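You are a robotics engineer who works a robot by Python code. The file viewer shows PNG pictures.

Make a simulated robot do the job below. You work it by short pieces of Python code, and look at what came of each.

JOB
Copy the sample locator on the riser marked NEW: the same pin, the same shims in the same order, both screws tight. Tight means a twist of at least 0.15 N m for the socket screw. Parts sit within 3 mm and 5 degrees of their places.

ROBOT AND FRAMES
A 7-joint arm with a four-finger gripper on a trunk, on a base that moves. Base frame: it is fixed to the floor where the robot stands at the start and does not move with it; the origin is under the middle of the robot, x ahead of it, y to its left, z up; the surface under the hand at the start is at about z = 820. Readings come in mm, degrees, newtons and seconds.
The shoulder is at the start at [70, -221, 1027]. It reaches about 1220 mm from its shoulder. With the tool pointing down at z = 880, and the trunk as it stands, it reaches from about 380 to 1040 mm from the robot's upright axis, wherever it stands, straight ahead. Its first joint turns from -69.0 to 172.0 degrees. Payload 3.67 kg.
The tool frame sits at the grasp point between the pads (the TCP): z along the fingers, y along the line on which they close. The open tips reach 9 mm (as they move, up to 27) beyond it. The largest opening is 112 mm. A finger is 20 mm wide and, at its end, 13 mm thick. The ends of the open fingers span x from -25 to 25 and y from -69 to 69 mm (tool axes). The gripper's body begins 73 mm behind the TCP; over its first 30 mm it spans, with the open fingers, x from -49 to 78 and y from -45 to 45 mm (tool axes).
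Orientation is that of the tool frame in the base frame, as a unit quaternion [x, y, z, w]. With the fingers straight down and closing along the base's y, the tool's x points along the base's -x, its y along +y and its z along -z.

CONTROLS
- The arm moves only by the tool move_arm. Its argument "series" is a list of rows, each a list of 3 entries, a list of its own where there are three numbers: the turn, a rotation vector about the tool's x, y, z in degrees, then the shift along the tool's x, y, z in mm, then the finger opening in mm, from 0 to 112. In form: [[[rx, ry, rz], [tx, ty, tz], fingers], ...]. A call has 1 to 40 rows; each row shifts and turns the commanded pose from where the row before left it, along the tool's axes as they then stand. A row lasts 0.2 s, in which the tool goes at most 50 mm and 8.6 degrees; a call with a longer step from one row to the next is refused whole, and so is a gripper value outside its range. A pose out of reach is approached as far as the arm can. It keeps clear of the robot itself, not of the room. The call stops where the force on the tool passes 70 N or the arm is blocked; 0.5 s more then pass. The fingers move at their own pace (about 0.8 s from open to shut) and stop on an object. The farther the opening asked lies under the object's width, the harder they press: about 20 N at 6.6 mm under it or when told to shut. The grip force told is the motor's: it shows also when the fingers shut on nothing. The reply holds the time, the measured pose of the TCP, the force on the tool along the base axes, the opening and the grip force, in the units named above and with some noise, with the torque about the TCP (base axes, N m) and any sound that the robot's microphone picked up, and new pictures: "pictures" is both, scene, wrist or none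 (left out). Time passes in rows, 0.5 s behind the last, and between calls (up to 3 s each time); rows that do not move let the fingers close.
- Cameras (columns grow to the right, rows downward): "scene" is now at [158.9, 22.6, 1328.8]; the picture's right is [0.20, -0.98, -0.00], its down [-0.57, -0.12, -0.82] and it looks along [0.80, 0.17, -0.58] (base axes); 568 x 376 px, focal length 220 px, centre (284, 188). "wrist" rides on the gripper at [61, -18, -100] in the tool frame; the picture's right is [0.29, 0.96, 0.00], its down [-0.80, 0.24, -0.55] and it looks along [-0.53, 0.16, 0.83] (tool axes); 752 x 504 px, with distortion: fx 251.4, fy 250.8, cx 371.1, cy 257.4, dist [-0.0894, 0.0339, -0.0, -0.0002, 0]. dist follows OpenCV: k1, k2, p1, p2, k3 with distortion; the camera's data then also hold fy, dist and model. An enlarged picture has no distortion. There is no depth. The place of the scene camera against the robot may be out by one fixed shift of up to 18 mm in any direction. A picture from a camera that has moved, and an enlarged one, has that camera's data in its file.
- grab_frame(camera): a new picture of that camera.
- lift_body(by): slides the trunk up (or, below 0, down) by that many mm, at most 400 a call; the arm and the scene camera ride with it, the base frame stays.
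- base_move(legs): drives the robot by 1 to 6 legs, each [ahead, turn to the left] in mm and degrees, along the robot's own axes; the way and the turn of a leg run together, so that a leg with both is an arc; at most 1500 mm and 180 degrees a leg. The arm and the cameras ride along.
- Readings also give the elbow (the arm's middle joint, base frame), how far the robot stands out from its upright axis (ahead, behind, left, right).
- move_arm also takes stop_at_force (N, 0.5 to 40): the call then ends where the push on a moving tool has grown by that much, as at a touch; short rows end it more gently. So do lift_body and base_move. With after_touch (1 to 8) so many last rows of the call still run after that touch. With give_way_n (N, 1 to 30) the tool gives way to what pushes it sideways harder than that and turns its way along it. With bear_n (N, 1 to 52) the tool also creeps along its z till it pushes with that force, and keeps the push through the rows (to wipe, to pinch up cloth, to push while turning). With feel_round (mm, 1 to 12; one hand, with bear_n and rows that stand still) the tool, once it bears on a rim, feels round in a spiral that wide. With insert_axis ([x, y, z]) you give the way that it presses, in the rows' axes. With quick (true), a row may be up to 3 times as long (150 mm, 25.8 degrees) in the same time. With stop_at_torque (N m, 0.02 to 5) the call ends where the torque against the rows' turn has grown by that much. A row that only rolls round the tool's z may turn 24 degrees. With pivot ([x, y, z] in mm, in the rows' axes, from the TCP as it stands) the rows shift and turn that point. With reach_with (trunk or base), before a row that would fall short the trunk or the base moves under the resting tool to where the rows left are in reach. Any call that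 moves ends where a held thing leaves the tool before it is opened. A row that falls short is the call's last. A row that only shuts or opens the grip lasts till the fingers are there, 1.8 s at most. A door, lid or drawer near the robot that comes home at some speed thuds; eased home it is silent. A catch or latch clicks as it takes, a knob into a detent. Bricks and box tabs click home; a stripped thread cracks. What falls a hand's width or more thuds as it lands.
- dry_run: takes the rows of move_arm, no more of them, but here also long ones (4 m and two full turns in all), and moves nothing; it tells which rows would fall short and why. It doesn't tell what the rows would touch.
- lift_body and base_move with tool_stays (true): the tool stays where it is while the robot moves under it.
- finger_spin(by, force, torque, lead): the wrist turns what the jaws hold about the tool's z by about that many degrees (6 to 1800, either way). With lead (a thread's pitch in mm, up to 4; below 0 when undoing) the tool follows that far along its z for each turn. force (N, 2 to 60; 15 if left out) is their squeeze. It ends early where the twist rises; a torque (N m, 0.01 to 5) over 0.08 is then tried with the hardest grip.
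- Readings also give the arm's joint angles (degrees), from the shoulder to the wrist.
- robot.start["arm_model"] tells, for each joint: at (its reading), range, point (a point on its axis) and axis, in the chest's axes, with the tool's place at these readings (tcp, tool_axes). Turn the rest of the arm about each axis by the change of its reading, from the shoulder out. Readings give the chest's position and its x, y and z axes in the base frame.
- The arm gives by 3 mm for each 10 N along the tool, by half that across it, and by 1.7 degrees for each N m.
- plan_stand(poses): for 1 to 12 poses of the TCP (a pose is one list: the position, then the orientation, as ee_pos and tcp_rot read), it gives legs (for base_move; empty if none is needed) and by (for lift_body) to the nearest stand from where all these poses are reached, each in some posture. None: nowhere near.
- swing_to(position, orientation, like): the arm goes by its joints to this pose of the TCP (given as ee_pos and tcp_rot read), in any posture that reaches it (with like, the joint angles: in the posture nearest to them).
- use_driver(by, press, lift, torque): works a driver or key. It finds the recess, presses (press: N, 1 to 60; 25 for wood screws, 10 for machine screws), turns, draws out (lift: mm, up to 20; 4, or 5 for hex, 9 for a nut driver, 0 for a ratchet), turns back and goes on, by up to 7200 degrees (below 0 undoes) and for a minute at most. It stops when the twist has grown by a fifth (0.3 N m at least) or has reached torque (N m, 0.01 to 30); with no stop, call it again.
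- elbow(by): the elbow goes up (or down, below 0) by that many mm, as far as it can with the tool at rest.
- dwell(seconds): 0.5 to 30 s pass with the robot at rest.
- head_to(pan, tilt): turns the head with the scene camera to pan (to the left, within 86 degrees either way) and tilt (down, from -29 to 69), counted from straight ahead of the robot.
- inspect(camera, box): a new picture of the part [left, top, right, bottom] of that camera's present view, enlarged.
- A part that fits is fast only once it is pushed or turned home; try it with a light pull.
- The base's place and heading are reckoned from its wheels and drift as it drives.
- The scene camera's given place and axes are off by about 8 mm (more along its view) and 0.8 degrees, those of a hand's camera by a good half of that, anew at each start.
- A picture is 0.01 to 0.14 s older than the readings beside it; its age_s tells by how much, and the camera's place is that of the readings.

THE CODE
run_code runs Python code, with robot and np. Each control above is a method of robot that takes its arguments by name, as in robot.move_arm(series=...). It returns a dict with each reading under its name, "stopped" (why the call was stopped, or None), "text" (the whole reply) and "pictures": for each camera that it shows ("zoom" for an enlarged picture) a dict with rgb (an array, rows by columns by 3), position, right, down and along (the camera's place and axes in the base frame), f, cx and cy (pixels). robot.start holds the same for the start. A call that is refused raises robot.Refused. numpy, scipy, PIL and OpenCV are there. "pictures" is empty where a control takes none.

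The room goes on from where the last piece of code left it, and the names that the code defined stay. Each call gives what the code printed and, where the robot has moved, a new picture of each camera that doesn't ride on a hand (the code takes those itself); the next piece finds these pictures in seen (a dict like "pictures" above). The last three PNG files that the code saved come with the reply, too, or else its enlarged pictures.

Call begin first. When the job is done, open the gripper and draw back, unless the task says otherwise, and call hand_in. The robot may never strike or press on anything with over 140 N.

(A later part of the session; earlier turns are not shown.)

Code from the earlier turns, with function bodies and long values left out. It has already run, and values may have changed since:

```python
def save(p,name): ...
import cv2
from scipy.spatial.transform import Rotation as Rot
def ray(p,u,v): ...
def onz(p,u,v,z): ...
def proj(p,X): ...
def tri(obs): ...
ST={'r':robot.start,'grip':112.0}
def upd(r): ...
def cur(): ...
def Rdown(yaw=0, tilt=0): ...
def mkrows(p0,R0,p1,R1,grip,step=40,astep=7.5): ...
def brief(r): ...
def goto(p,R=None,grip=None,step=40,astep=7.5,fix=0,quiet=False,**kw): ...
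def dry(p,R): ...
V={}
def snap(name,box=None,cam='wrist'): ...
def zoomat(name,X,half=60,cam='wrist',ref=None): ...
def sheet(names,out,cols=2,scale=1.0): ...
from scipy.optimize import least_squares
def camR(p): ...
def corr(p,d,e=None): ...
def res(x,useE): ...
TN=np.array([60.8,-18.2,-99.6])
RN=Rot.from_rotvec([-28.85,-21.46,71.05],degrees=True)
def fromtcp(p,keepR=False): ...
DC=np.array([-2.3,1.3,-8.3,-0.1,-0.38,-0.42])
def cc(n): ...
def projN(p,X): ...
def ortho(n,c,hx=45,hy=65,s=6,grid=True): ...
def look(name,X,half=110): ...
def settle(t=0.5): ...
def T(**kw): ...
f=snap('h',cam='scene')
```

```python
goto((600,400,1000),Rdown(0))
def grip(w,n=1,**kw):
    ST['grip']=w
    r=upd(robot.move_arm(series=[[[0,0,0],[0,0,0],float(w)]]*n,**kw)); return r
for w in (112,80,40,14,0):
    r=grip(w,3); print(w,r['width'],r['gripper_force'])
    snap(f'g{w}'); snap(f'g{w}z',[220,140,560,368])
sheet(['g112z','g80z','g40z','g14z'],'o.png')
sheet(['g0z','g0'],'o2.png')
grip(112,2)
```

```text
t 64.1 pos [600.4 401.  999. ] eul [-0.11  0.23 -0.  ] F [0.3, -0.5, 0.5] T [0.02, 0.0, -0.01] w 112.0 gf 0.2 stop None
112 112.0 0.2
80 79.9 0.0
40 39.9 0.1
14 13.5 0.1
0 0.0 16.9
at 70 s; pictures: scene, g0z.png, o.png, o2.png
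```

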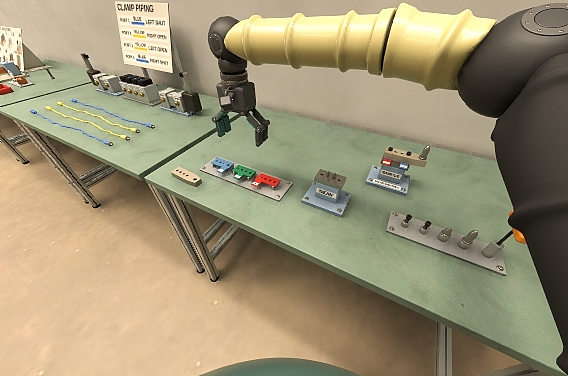

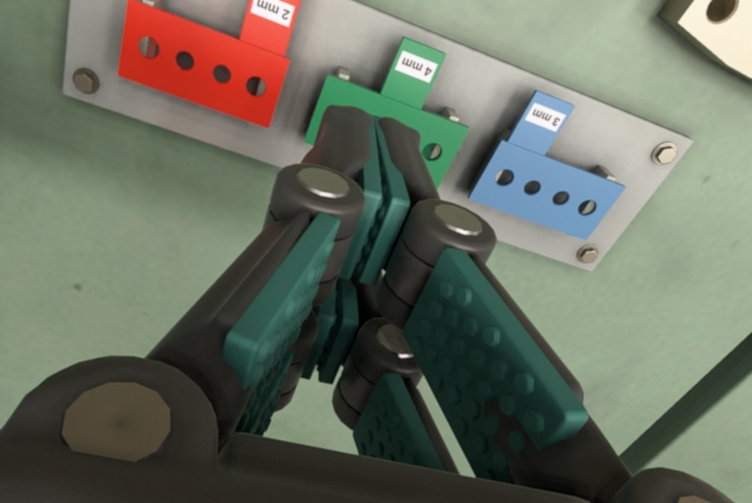

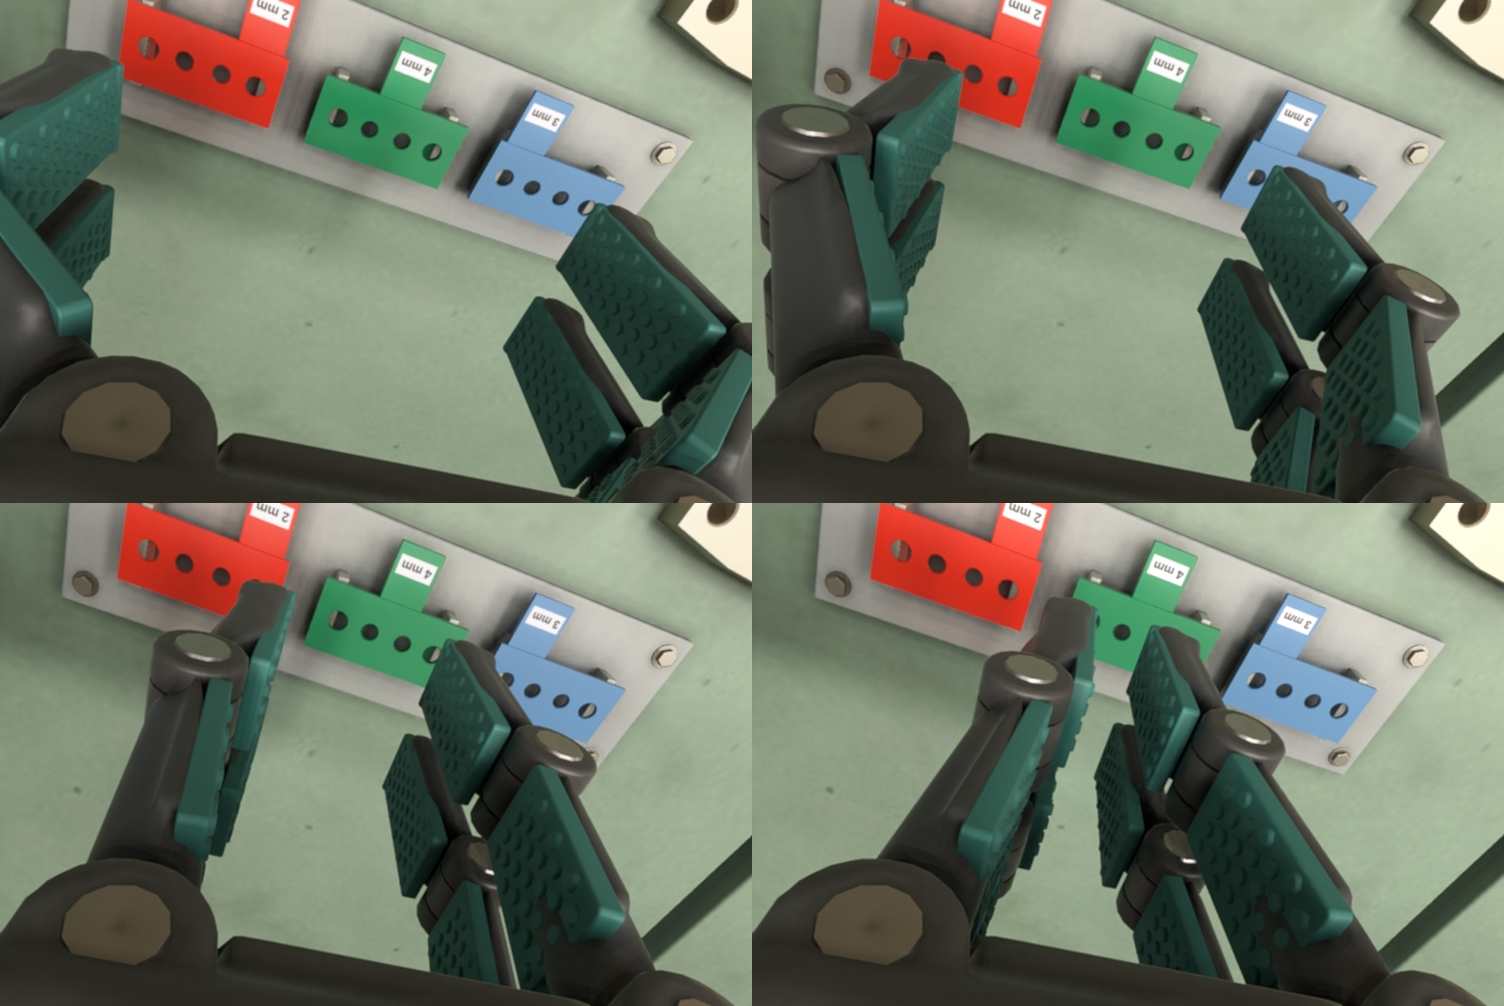

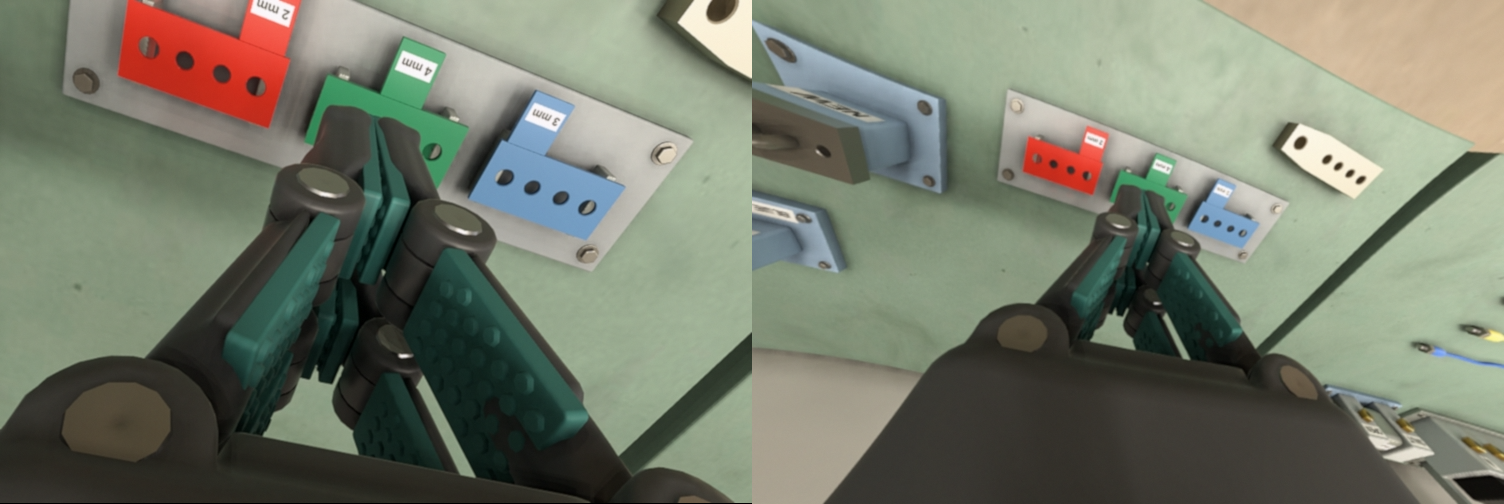

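```python
def toolcam(n):
    p=cc(n);pp,R=p['tcp'];q=dict(p)
    q['position']=R.inv().apply(p['position']-pp)
    for k in('right','down','along'): q[k]=R.inv().apply(p[k])
    return q
def nomcam(n):
    q=dict(V[n]);q['position']=TN.copy();M=RN.as_matrix();q['right'],q['down'],q['along']=M[:,0],M[:,1],M[:,2]
    return corr(q,DC)
print(toolcam('g80z')['position'],nomcam('g80z')['position'])
G={112:[(25,-1,123,67),(5,-1,119,152),(-5,-1,113,186),(-25,-1,110,252),(25,1,598,205),(5,1,556,266),(-5,1,537,296),(-25,1,503,348)],
80:[(25,-1,210,73),(5,-1,200,150),(-5,-1,191,182),(25,1,524,167),(5,1,490,228),(-5,1,474,259),(-25,1,446,309)],
40:[(25,-1,294,92),(25,1,447,138),(5,1,419,199),(-5,1,407,231),(-25,1,383,282)],
14:[(25,-1,343,105),(25,1,400,123),(5,1,375,184),(-5,1,365,220),(-25,1,342,272)],0:[(25,1,376,117)]}
for w,L in G.items():
    q=nomcam(f'g{w}z')
    for x,sg,u,v in L:
        o,d=ray(q,u,v)
        print(w,x,sg,'onx',o+d*(x-o[0])/d[0],'ony',o+d*(sg*w/2-o[1])/d[1])
```

```text
[  64.81  -22.32 -107.24] [  63.5   -21.41 -107.23]
112 25 -1 onx [ 25.   -55.69   3.63] ony [ 24.65 -56.     4.64]
112 5 -1 onx [  5.   -55.66   5.39] ony [  4.42 -56.     6.51]
112 -5 -1 onx [ -5.   -56.84   6.81] ony [ -3.37 -56.     4.11]
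112 -25 -1 onx [-25.   -56.48   7.35] ony [-23.78 -56.     5.76]
112 25 1 onx [25.   55.9   5.76] ony [24.95 56.    5.9 ]
112 5 1 onx [ 5.   57.09  8.16] ony [ 5.81 56.    6.56]
112 -5 1 onx [-5.   56.76  7.41] ony [-4.34 56.    6.3 ]
112 -25 1 onx [-25.    56.62   7.13] ony [-24.3   56.     6.23]
80 25 -1 onx [ 25.  -40.4  16.6] ony [ 25.82 -40.    13.97]
80 5 -1 onx [  5.   -39.91  18.05] ony [  4.72 -40.    18.65]
80 -5 -1 onx [ -5.   -40.93  18.92] ony [ -1.74 -40.    12.92]
80 25 1 onx [25.   39.95 17.47] ony [24.97 40.   17.57]
80 5 1 onx [ 5.   40.98 19.97] ony [ 5.92 40.   17.96]
80 -5 1 onx [-5.   40.49 18.47] ony [-4.45 40.   17.47]
80 -25 1 onx [-25.    40.75  19.42] ony [-23.94  40.    17.89]
40 25 -1 onx [ 25.   -20.82  21.47] ony [-28.83 -20.   201.41]
40 25 1 onx [25.   19.57 22.  ] ony [24.59 20.   23.37]
40 5 1 onx [ 5.   20.51 25.83] ony [ 5.71 20.   24.2 ]
40 -5 1 onx [-5.   20.62 24.3 ] ony [-3.99 20.   22.36]
40 -25 1 onx [-25.    20.55  25.33] ony [-23.85  20.    23.6 ]
14 25 -1 onx [25.   -8.32 23.02] ony [21.12 -7.   36.15]
14 25 1 onx [25.    6.79 22.54] ony [24.72  7.   23.49]
14 5 1 onx [ 5.    7.46 27.51] ony [ 5.92  7.   25.39]
14 -5 1 onx [-5.    7.74 24.04] ony [-3.26  7.   20.71]
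14 -25 1 onx [-25.     7.13  25.1 ] ony [-24.6   7.   24.5]
0 25 1 onx [25.    0.3  21.47] ony [25.53  0.   19.71]
at 70 s; pictures: none, as the robot has not moved
```

```python
from scipy.ndimage import map_coordinates,gaussian_filter
def seg(a,b,step=1.5,m=1.0):
    a=np.array(a,float);b=np.array(b,float);L=np.linalg.norm(b-a);t=(b-a)/L
    s=np.arange(m,L-m+1e-6,step);return np.c_[a+s[:,None]*t,np.tile(t,(len(s),1))]
def circ(c,r,n=24,a0=0,a1=360):
    a=np.radians(np.linspace(a0,a1,n,endpoint=False))
    return np.c_[c[0]+r*np.cos(a),c[1]+r*np.sin(a),np.full(n,c[2]),-np.sin(a),np.cos(a),np.zeros(n)]
def poly(P,**k): return np.vstack([seg(P[i],P[(i+1)%len(P)],**k) for i in range(len(P))])
def xf(pose,P):
    R=Rot.from_euler('zxy',[pose[3],pose[4],pose[5]],degrees=True);return R.apply(P)+pose[:3]
def wcam(n):
    # camera placed from the TCP reading, axes from the picture (finer)
    p=V[n];pp,R=p['tcp'];R=camR(p)*RN.inv();q=dict(p);q['position']=pp+R.apply(TN);return corr(q,DC)
def edgefit(n,M,pose,free=(0,1,2,3),win=(14,8,4,3),cam=None,draw=True):
    q=wcam(n) if cam is None else cam
    im=gaussian_filter(q['rgb'].astype(float),(0.8,0.8,0));pose=np.array(list(pose)+[0]*(6-len(pose)),float);free=list(free)
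    H,W=im.shape[:2]
    for w in win:
        uv=np.array(projN(q,xf(pose,M[:,:3]))).T;uv2=np.array(projN(q,xf(pose,M[:,:3]+0.1*M[:,3:]))).T
        t=uv2-uv;t/=np.linalg.norm(t,axis=1)[:,None];nr=np.c_[-t[:,1],t[:,0]]
        s=np.arange(-w-1,w+1.01,0.25);S=uv[:,None]+s[None,:,None]*nr[:,None]
        val=np.stack([map_coordinates(im[...,c],[S[...,1]-0.5,S[...,0]-0.5],order=1,mode='nearest') for c in range(3)],-1)
        g=np.linalg.norm(val[:,8:]-val[:,:-8],axis=-1);ss=s[4:-4];g=g*(1-0.3*(ss/w)**2)
        k=g.argmax(1);tgt=uv+ss[k][:,None]*nr;gm=g.max(1)
        ok=(gm>8)&(tgt[:,0]>2)&(tgt[:,0]<W-2)&(tgt[:,1]>2)&(tgt[:,1]<H-2)
        def f(x):
            p=pose.copy();p[free]=x
            return ((np.array(projN(q,xf(p,M[ok,:3]))).T-tgt[ok])*nr[ok]).sum(1)
        r=least_squares(f,pose[free],loss='cauchy',f_scale=max(0.7,w/6));pose[free]=r.x
    out=q['rgb'].copy()
    for u,v in np.array(projN(q,xf(pose,M[:,:3]))).T:
        if 0<=u<W and 0<=v<H: cv2.circle(out,(int(u),int(v)),1,(255,255,0),-1)
    print(n,'pose',pose,'n',ok.sum(),'/',len(ok),'inl',(abs(r.fun)<1.2).sum(),'med',round(float(np.median(abs(r.fun))),2))
    return pose,out
def shim(taby):
    return np.vstack([seg((18,-38,0),(18,38,0)),seg((18,38,0),(-18,38,0)),seg((18,-38,0),(-18,-38,0)),
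      seg((-18,taby-11,0),(-46,taby-11,0)),seg((-18,taby+11,0),(-46,taby+11,0))]+[circ((0,y,0),r) for y,r in((-26,5),(-9,4.4),(9,4.4),(26,5))])
RED=shim(24);BLUE=shim(-23)
RISER=np.vstack([poly([(22,-40,0),(22,40,0),(-22,40,0),(-22,-40,0)]),circ((0,-26,0),4.3),circ((0,26,0),4.3)])
ims=[]
for n,M,p in [('k0z',RED,(613.5,335,847.5,-3.2)),('k1z',RED,(613.5,335,847.5,-3.2)),('k2z',BLUE,(627,526,847,-3.2)),('k3z',BLUE,(627,526,847,-3.2)),('cal0z',RISER,(632.8,141.5,911,-3.2)),('cal7z',RISER,(632.8,141.5,911,-3.2))]:
    ims.append(edgefit(n,M,p)[1])
sheet(ims,'o.png')
```

```text
k0z pose [615.31 334.94 847.62  -3.29   0.     0.  ] n 228 / 228 inl 187 med 0.27
k1z pose [615.62 334.87 846.5   -3.28   0.     0.  ] n 228 / 228 inl 187 med 0.25
k2z pose [625.7  524.74 849.57  -2.96   0.     0.  ] n 228 / 228 inl 181 med 0.5
k3z pose [625.92 523.78 849.51  -2.74   0.     0.  ] n 228 / 228 inl 165 med 0.51
cal0z pose [633.34 141.59 911.39  -3.28   0.     0.  ] n 208 / 212 inl 176 med 0.24
cal7z pose [633.2  142.09 911.61  -3.3    0.     0.  ] n 199 / 212 inl 152 med 0.24
at 70 s; pictures: o.png
```

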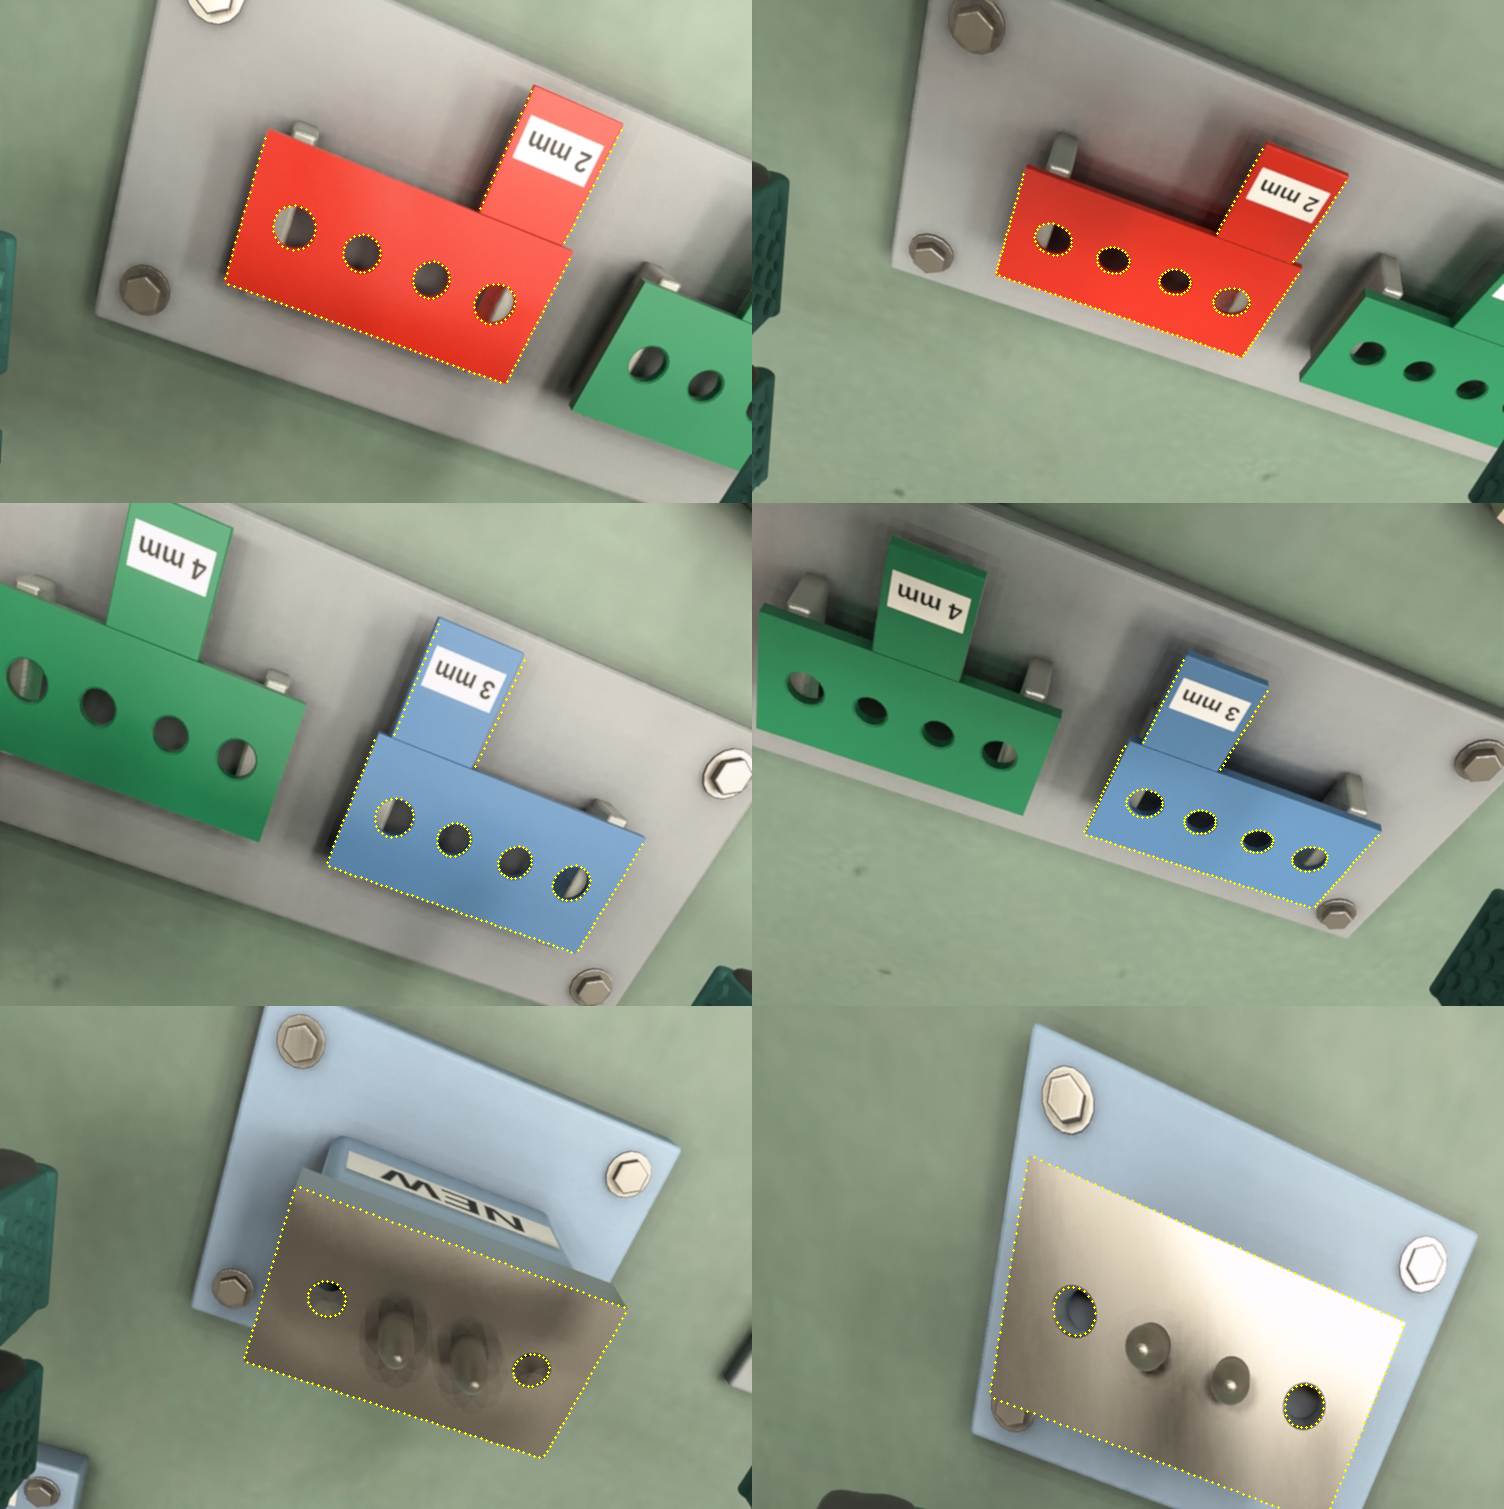

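```python
def fine(p,R=None,tol=0.25,n=4,quiet=False,**kw):
    p=np.array(p,float)
    if R is None: R=cur()[1]
    for i in range(n):
        p0,R0=cur()
        if i and np.linalg.norm(p-p0)<tol and (R0.inv()*R).magnitude()<np.radians(0.17): break
        rows=mkrows(p0,R0,p,R,ST['grip'],30,6)+[[[0,0,0],[0,0,0],float(ST['grip'])]]*3
        r=upd(robot.move_arm(series=rows,**kw))
        if r['stopped']: break
    if not quiet: brief(ST['r']);print('  iters',i)
    return ST['r']
YAW=-3.28
grip(83,2)
fine((615.4,335,920),Rdown(YAW),n=2)
fine((615.4,335,878),Rdown(YAW))
look('h1',(610,335,847),150)
pose,im=edgefit('h1z',RED,(615.4,335,847,YAW));sheet([im,'h1'],'o.png')
```

```text
t 73.6 pos [616.2 335.4 919. ] eul [-0.01  0.23 -3.21] F [0.4, -0.7, -1.1] T [-0.02, 0.03, -0.01] w 82.8 gf 0.1 stop None
  iters 1
t 77.4 pos [614.5 337.8 878.8] eul [-0.01  0.23 -3.78] F [0.0, 0.0, 0.1] T [-0.02, 0.0, 0.02] w 82.8 gf 0.1 stop None
  iters 3
h1z pose [615.06 337.25 847.7   -3.08   0.     0.  ] n 228 / 228 inl 190 med 0.27
at 77 s; pictures: scene, h1.png, h1z.png, o.png
```

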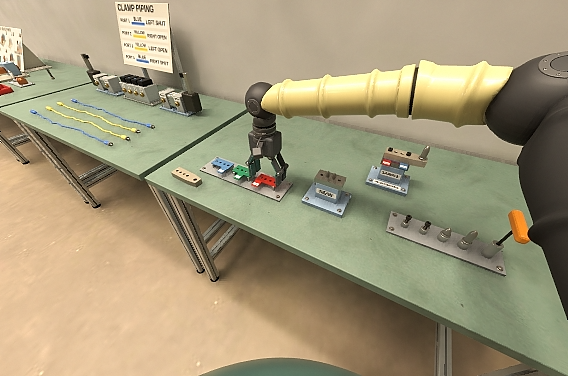

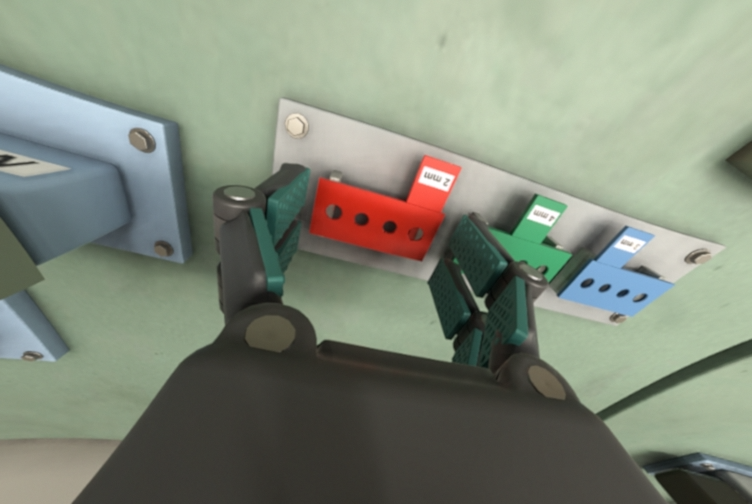

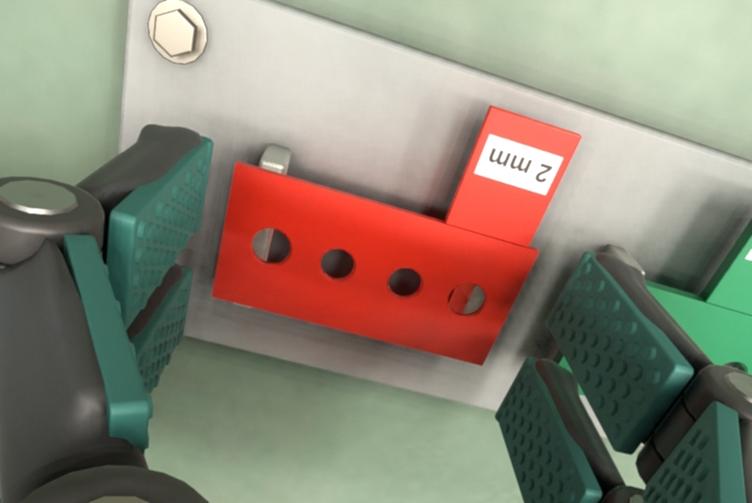

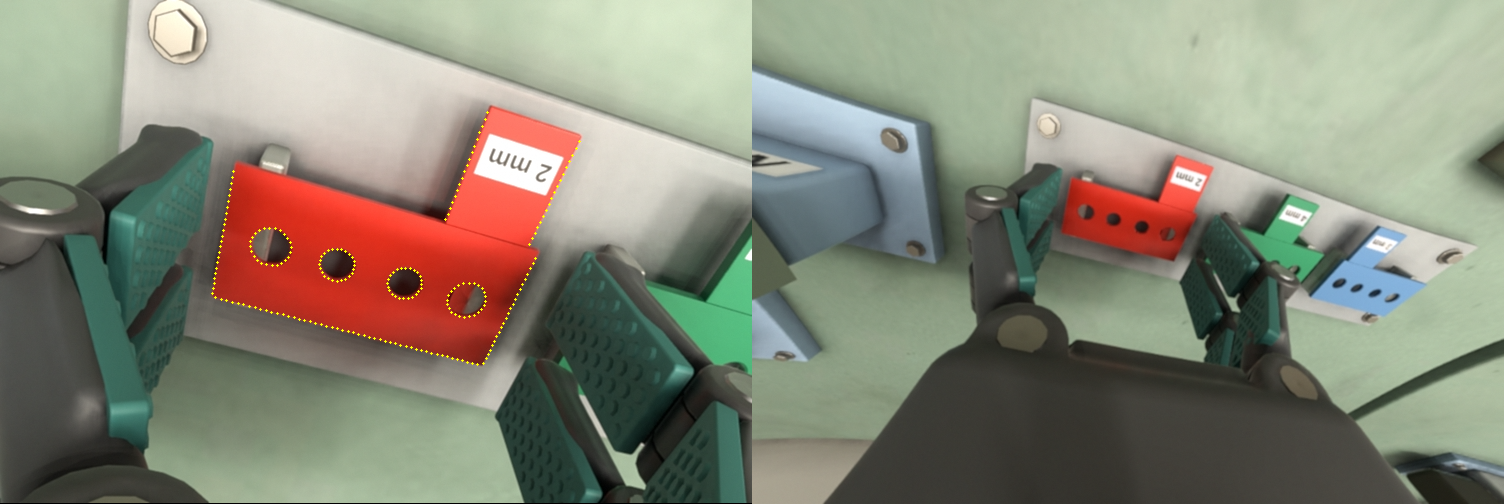

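```python
def rel(dp=(0,0,0),dyaw=0,hold=3,step=30,drot=None,**kw):
    p0,R0=cur();R1=Rot.from_euler('z',dyaw,degrees=True)*R0
    if drot is not None: R1=Rot.from_rotvec(drot,degrees=True)*R1
    rows=mkrows(p0,R0,p0+np.array(dp,float),R1,ST['grip'],step,6)+[[[0,0,0],[0,0,0],float(ST['grip'])]]*hold
    return upd(robot.move_arm(series=rows,**kw))
import io,contextlib
def quiet(f,*a,**k):
    with contextlib.redirect_stdout(io.StringIO()): return f(*a,**k)
def probe(tag):
    look('t',(610,335,847),150)
    a=quiet(edgefit,'tz',RED,(615.2,336,847.5,YAW))[0];b=quiet(edgefit,'tz',RED,(615.2,336,847.5,YAW),cam=cc('tz'))[0]
    p,R=cur();e=(camR(V['tz'])*RN.inv()*Rdown(0).inv()).as_euler('xyz',degrees=True)
    print(tag,'tcp',p,e,'shim(tcp)',a[:4],'shim(cam)',b[:4],'shim-tcp',a[:3]-p, ST['r']['joint angles'])
probe('now')
settle(2);probe('dwell')
for d in [(0,1,0),(0,1,0),(0,-1,0),(0,-1,0),(1,0,0),(-1,0,0),(0,0,5),(0,0,5),(0,0,-5),(0,0,-5)]:
    rel(d);probe(str(d))
```

```text
now tcp [614.5 337.8 878.8] [-0.05  0.13 -3.56] shim(tcp) [615.06 337.27 847.71  -3.13] shim(cam) [614.44 334.98 846.65  -3.13] shim-tcp [  0.56  -0.53 -31.09] [109.8, -6.0, 76.9, 85.7, -68.5, -77.2, 90.6]
dwell tcp [614.5 337.7 878.9] [-0.04  0.13 -3.57] shim(tcp) [615.08 337.26 847.68  -3.18] shim(cam) [614.47 334.99 846.62  -3.19] shim-tcp [  0.58  -0.44 -31.22] [109.8, -6.0, 76.9, 85.7, -68.5, -77.2, 90.6]
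(0, 1, 0) tcp [614.1 337.8 879.7] [ 0.04  0.14 -3.72] shim(tcp) [614.96 336.46 848.74  -3.33] shim(cam) [614.88 335.96 846.92  -3.33] shim-tcp [  0.86  -1.34 -30.96] [109.8, -6.1, 76.9, 85.6, -68.5, -77.2, 90.6]
(0, 1, 0) tcp [614.5 338.5 877.1] [-0.04  0.11 -3.69] shim(tcp) [615.67 336.25 846.25  -3.27] shim(cam) [613.92 336.33 847.41  -3.27] shim-tcp [  1.17  -2.25 -30.85] [109.8, -6.2, 76.9, 85.5, -68.5, -77.2, 90.6]
(0, -1, 0) tcp [615.3 338.1 876.5] [-0.04  0.09 -3.67] shim(tcp) [615.79 336.77 845.95  -3.25] shim(cam) [613.86 336.08 847.45  -3.25] shim-tcp [  0.49  -1.33 -30.55] [109.8, -6.1, 76.8, 85.6, -68.5, -77.1, 90.6]
(0, -1, 0) tcp [614.8 336.6 879.1] [ 0.    0.12 -3.67] shim(tcp) [615.63 336.7  848.58  -3.28] shim(cam) [614.67 335.69 846.36  -3.27] shim-tcp [  0.83   0.1  -30.52] [109.8, -5.9, 76.8, 85.8, -68.5, -77.1, 90.6]
(1, 0, 0) tcp [616.1 336.5 877.7] [-0.06  0.12 -3.69] shim(tcp) [615.87 336.04 847.54  -3.29] shim(cam) [614.2  335.01 847.58  -3.28] shim-tcp [ -0.23  -0.46 -30.16] [109.8, -6.0, 76.7, 85.6, -68.5, -77.1, 90.5]
(-1, 0, 0) tcp [616.6 335.8 879.4] [-0.06  0.12 -3.68] shim(tcp) [617.03 335.86 848.35  -3.26] shim(cam) [615.26 335.03 846.41  -3.26] shim-tcp [  0.43   0.06 -31.05] [109.7, -5.9, 77.2, 85.7, -68.7, -77.6, 90.6]
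(0, 0, 5) tcp [613.7 336.3 882.9] [ 0.08  0.11 -3.71] shim(tcp) [614.05 336.55 846.66  -3.35] shim(cam) [613.82 335.53 846.15  -3.34] shim-tcp [  0.35   0.25 -36.24] [110.1, -5.8, 77.4, 85.6, -68.3, -77.8, 90.5]
(0, 0, 5) tcp [615.  335.3 887.8] [ 0.06  0.15 -3.65] shim(tcp) [614.99 335.6  846.87  -3.26] shim(cam) [614.18 335.61 847.23  -3.26] shim-tcp [ -0.01   0.3  -40.93] [110.4, -5.8, 77.5, 85.4, -68.0, -78.0, 90.3]
(0, 0, -5) tcp [614.7 335.4 882.8] [-0.09  0.1  -3.65] shim(tcp) [615.28 335.6  847.23  -3.27] shim(cam) [615.13 336.44 846.7   -3.26] shim-tcp [  0.58   0.2  -35.57] [110.2, -5.8, 77.1, 85.6, -68.1, -77.5, 90.4]
(0, 0, -5) tcp [614.9 336.5 877.5] [-0.    0.2  -3.63] shim(tcp) [615.46 335.88 847.49  -3.26] shim(cam) [613.64 335.3  846.88  -3.25] shim-tcp [  0.56  -0.62 -30.01] [110.1, -6.0, 76.8, 85.6, -68.2, -77.1, 90.5]
at 88 s; pictures: scene, t.png, tz.png
```

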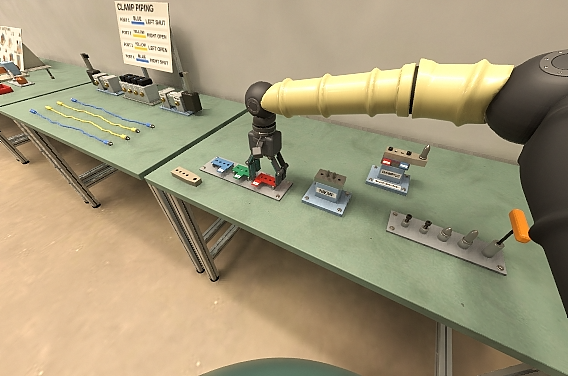

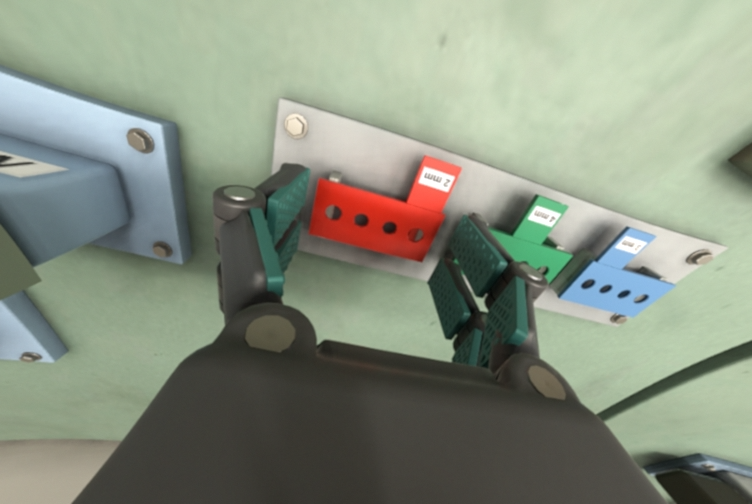

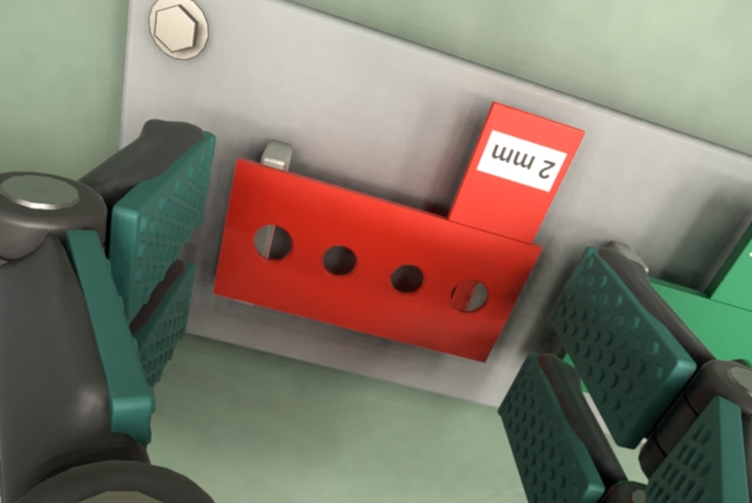

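```python
CMD={'p':np.array([614.4,336.5,877.3]),'R':Rot.from_euler('xyz',[-0.03,0.12,-3.65],degrees=True)*Rdown(0)}
def resync():
    p,R=cur();CMD['p']=p;CMD['R']=R
def to(p=None,R=None,step=35,astep=7,hold=2,show=True,**kw):
    p=CMD['p'].copy() if p is None else np.array(p,float);R=CMD['R'] if R is None else R
    rows=mkrows(CMD['p'],CMD['R'],p,R,ST['grip'],step,astep)+[[[0,0,0],[0,0,0],float(ST['grip'])]]*hold
    while rows:
        r=upd(robot.move_arm(series=rows[:40],**kw));rows=rows[40:]
        if r['stopped']: break
    if r['stopped']: resync()
    else:
        CMD['p']=p;CMD['R']=R
        if np.linalg.norm(np.array(r['ee_pos'])-p)>4: print('!! reading off cmd by',np.array(r['ee_pos'])-p)
    if show:
        brief(r)
        for l in r['text'].split('\n'):
            if any(k in l for k in('sound','mean force','short','heard','slid','left the')): print('   ',l)
    return r
def by(dp=(0,0,0),dyaw=0,**kw):
    return to(CMD['p']+np.array(dp,float),Rot.from_euler('z',dyaw,degrees=True)*CMD['R'],**kw)
def wcam(n):
    # camera placed from the commanded pose
    p=V[n];pp,R=p.get('cmd',p['tcp']);R=camR(p)*RN.inv();q=dict(p);q['position']=pp+R.apply(TN);return corr(q,DC)
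_snap0=snap
def snap(name,box=None,cam='wrist'):
    p=_snap0(name,box,cam);p['cmd']=(CMD['p'].copy(),CMD['R']);return p
to((614.9,335.9,868),Rdown(YAW),step=5)
to((614.9,335.9,860.3),step=3,stop_at_force=4)
look('h1',(610,335,847),150)
pose,im=edgefit('h1z',RED,(614.9,335.9,847,YAW));print(pose[:3]-CMD['p']);sheet([im,'h1'],'o.png')
```

```text
t 89.3 pos [615.4 336.3 868. ] eul [-0.01  0.23 -3.09] F [0.8, -0.7, 0.5] T [0.03, 0.03, -0.02] w 82.8 gf 0.0 stop None
    mean force: [0.35, -0.37, 0.29]
t 90.5 pos [615.1 335.2 860.6] eul [-0.01  0.23 -3.09] F [-0.2, -0.8, -0.5] T [-0.01, 0.04, 0.05] w 82.8 gf 0.1 stop None
    mean force: [-0.33, 0.02, 0.26]
h1z pose [615.1  336.64 846.89  -3.26   0.     0.  ] n 228 / 228 inl 178 med 0.48
[  0.2    0.74 -13.41]
at 91 s; pictures: scene, h1.png, h1z.png, o.png
```

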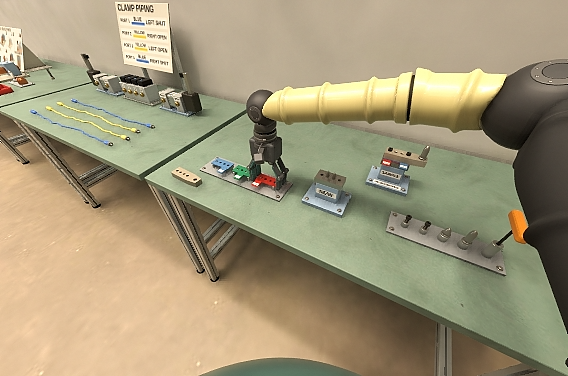

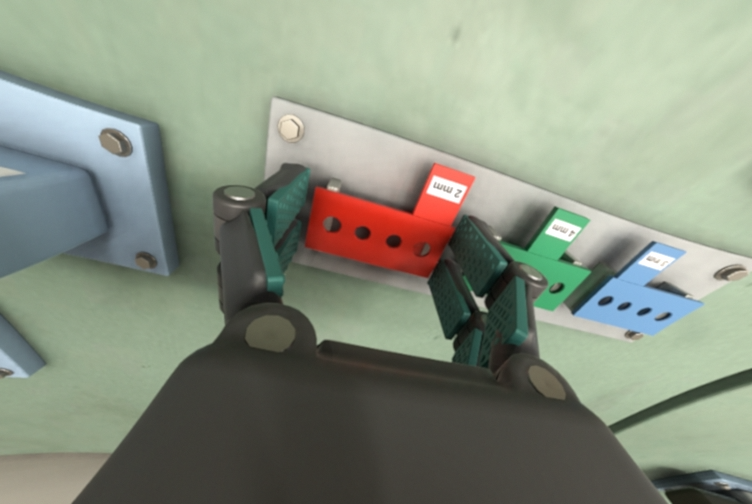

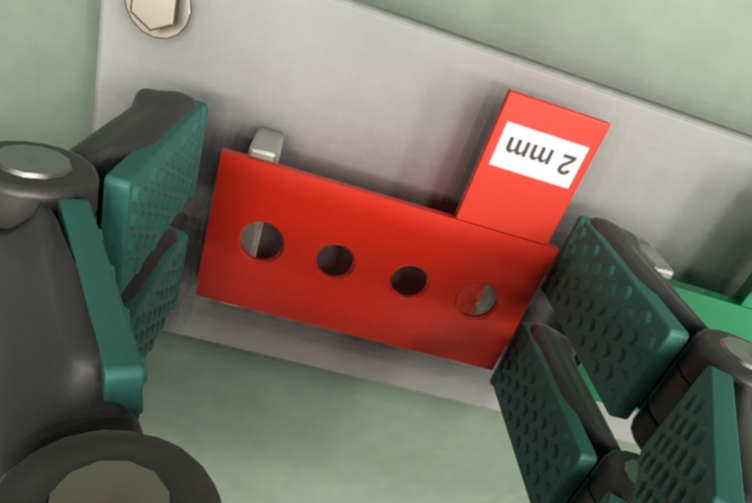

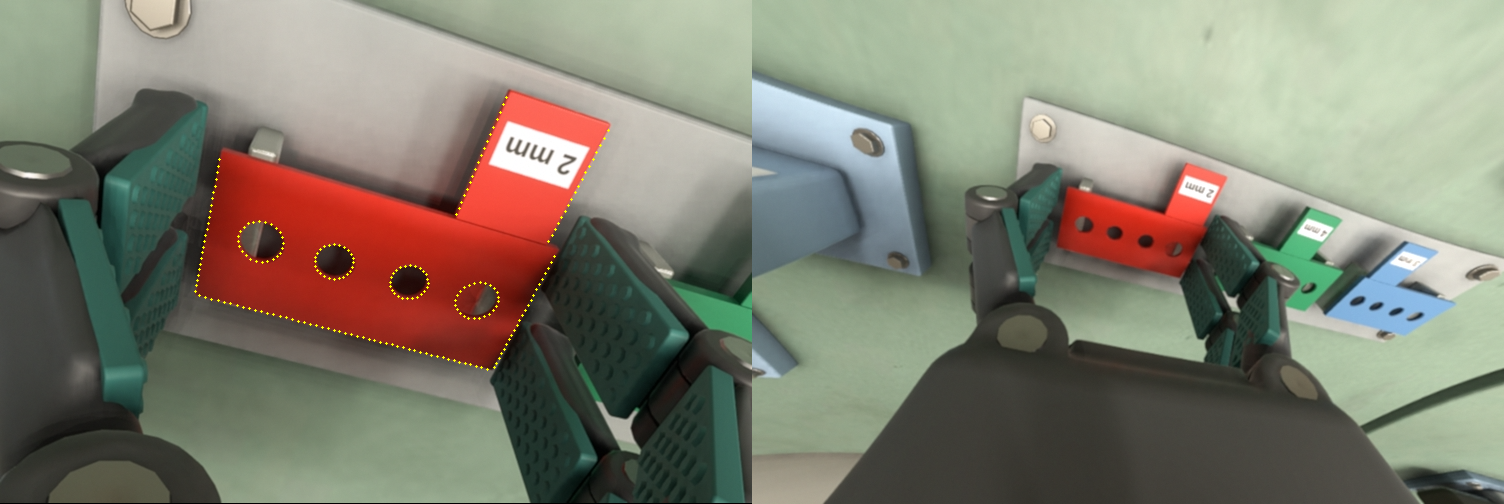

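```python
by((0.1,0.5,0),show=False)
r=grip(69,1);brief(r);r=grip(69,2);brief(r)
look('h1',(610,335,847),150)
pose,im=edgefit('h1z',RED,(614.9,335.9,847,YAW),free=range(6));print(pose[:3]-CMD['p'])
by((0,0,6),step=2)
look('h2',(610,335,853),150)
pose,im2=edgefit('h2z',RED,(614.9,335.9,853,YAW),free=range(6));print(pose[:3]-CMD['p'])
sheet([im,im2],'o.png')
```

```text
t 91.8 pos [616.2 335.5 861.3] eul [-0.01  0.23 -3.09] F [1.3, 0.7, 0.2] T [0.02, -0.05, 0.02] w 75.9 gf 12.9 stop None
t 92.3 pos [616.3 335.5 861.3] eul [-0.01  0.23 -3.09] F [0.4, 0.4, 1.2] T [-0.03, -0.01, -0.02] w 75.9 gf 19.2 stop None
h1z pose [614.52 336.35 847.12  -3.2   -0.5   -0.44] n 226 / 228 inl 173 med 0.27
[ -0.48  -0.05 -13.18]
t 93.4 pos [616.1 335.5 867.8] eul [ 0.11  0.23 -3.09] F [-0.1, -0.8, -0.7] T [0.01, -0.01, 0.03] w 75.9 gf 19.3 stop None
    mean force: [0.25, 0.15, 0.04]
h2z pose [614.55 336.36 853.06  -3.19  -0.5   -0.18] n 228 / 228 inl 181 med 0.26
[ -0.45  -0.04 -13.24]
at 93 s; pictures: scene, h2.png, h2z.png, o.png
```

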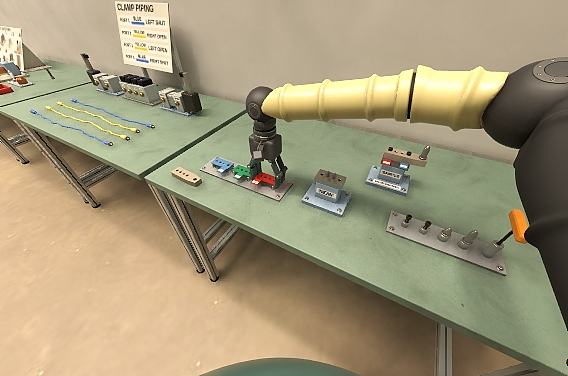

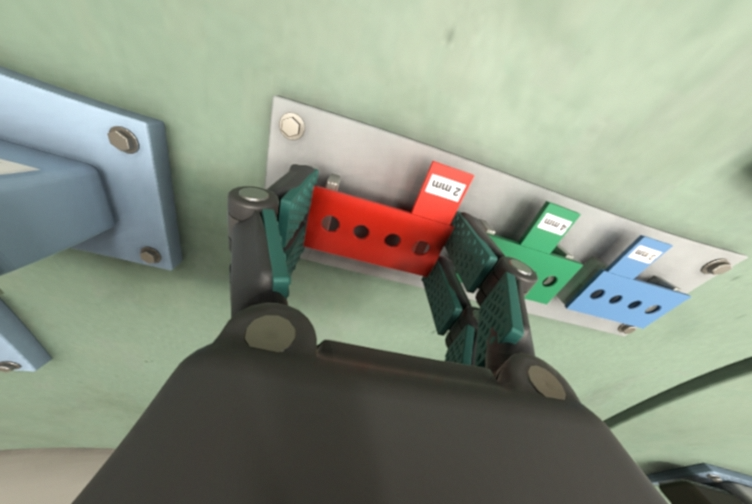

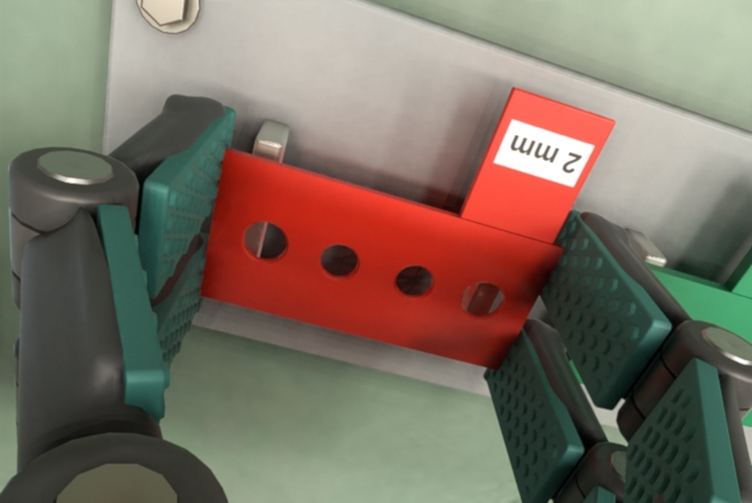

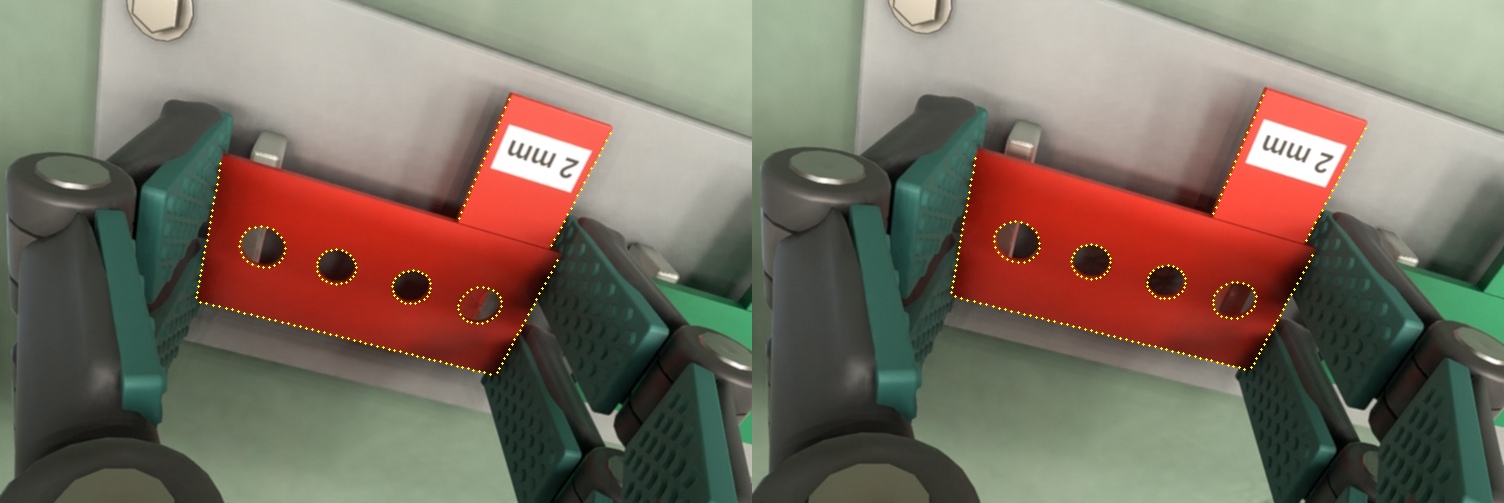

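```python
by((0,0,110),step=25,show=False)
to((665,141.8,965),step=25)
look('h1',(640,141.8,925),170)
RP=np.array([633.2,141.8,911.4,YAW])
pr,im=edgefit('h1z',RISER,RP)
ps,im2=edgefit('h1z',RED,(*(CMD['p']+[-0.4,0,-13.2]),YAW));print(ps[:3]-CMD['p'])
print('dowel tips',T(cal0z=(399,362),cal2z=(348,310),cal4z=(479,236),cal5z=(379,415),cal7z=(395,341)))
sheet([im,im2],'o.png')
```

```text
t 97.6 pos [665.2 140.7 966.2] eul [-0.23 -0.01 -3.21] F [0.0, -0.2, -0.8] T [-0.06, 0.0, -0.02] w 75.9 gf 19.5 stop None
    mean force: [0.15, -0.56, -0.5]
h1z pose [633.2  141.48 910.62  -3.36   0.     0.  ] n 187 / 212 inl 162 med 0.24
h1z pose [664.65 141.62 951.6   -2.95   0.     0.  ] n 228 / 228 inl 189 med 0.27
[ -0.35  -0.18 -13.4 ]
dowel tips (array([634.62, 137.13, 924.07]), [2.99, 3.61, 9.35, 4.1, 5.31])
at 98 s; pictures: scene, h1.png, h1z.png, o.png
```

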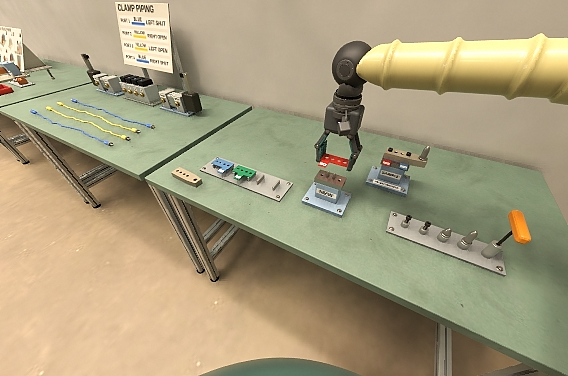

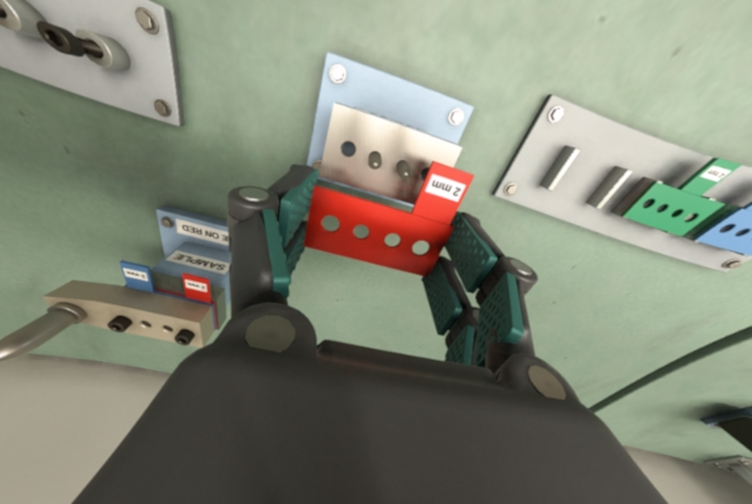

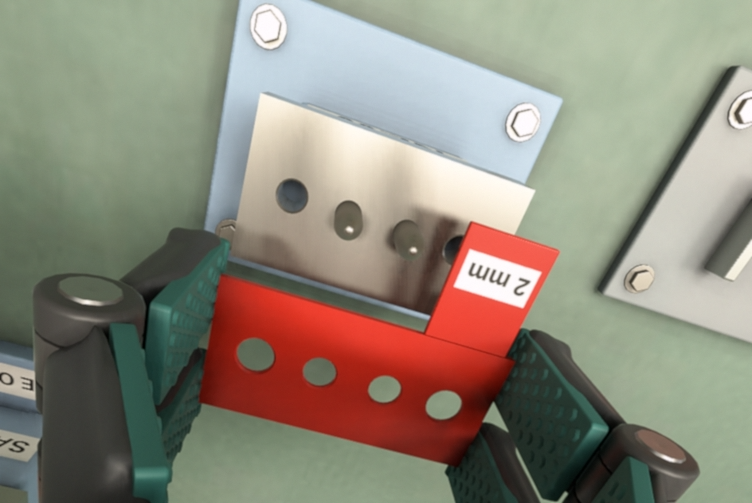

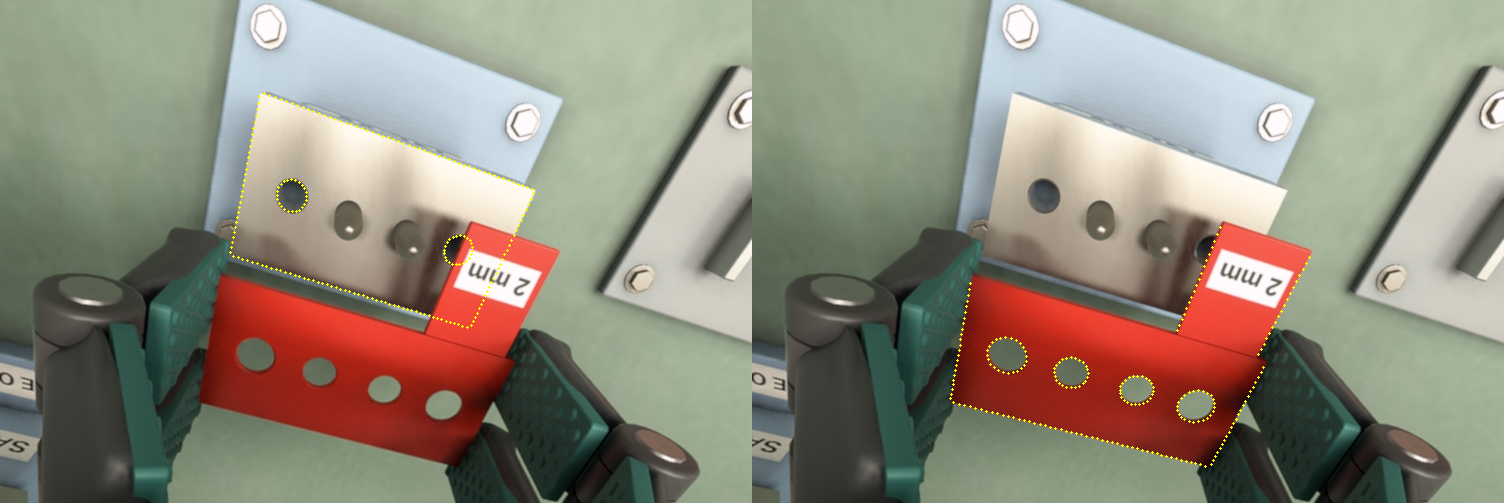

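```python
print('dowel tip',T(cal0z=(398,353),cal2z=(348,304),cal5z=(379,402),cal7z=(391,343)))
off=ps[:3]-CMD['p']
to((633.2-off[0],141.5-off[1],965),Rdown(YAW-0.3),show=False)
to((633.2-off[0],141.5-off[1],950),step=8)
look('h1',(630,141.8,925),150)
pr,im=edgefit('h1z',RISER,(633.2,141.5,910.7,YAW),win=(8,4,3))
ps,im2=edgefit('h1z',RED,(*(CMD['p']+off),YAW));print(ps[:3]-CMD['p'])
sheet([im,im2],'o.png')
```

```text
dowel tip (array([631.98, 132.83, 931.67]), [0.67, 0.46, 0.57, 0.29])
t 99.3 pos [634.1 140.2 951.1] eul [-0.23 -0.01 -3.21] F [0.0, 0.5, 0.1] T [0.0, 0.0, -0.02] w 75.9 gf 19.5 stop None
    mean force: [-0.14, -0.29, -0.27]
h1z pose [632.78 141.77 909.96  -3.4    0.     0.  ] n 59 / 212 inl 56 med 0.21
h1z pose [633.28 141.54 936.55  -2.94   0.     0.  ] n 228 / 228 inl 187 med 0.27
[ -0.27  -0.13 -13.45]
at 99 s; pictures: scene, h1.png, h1z.png, o.png
```

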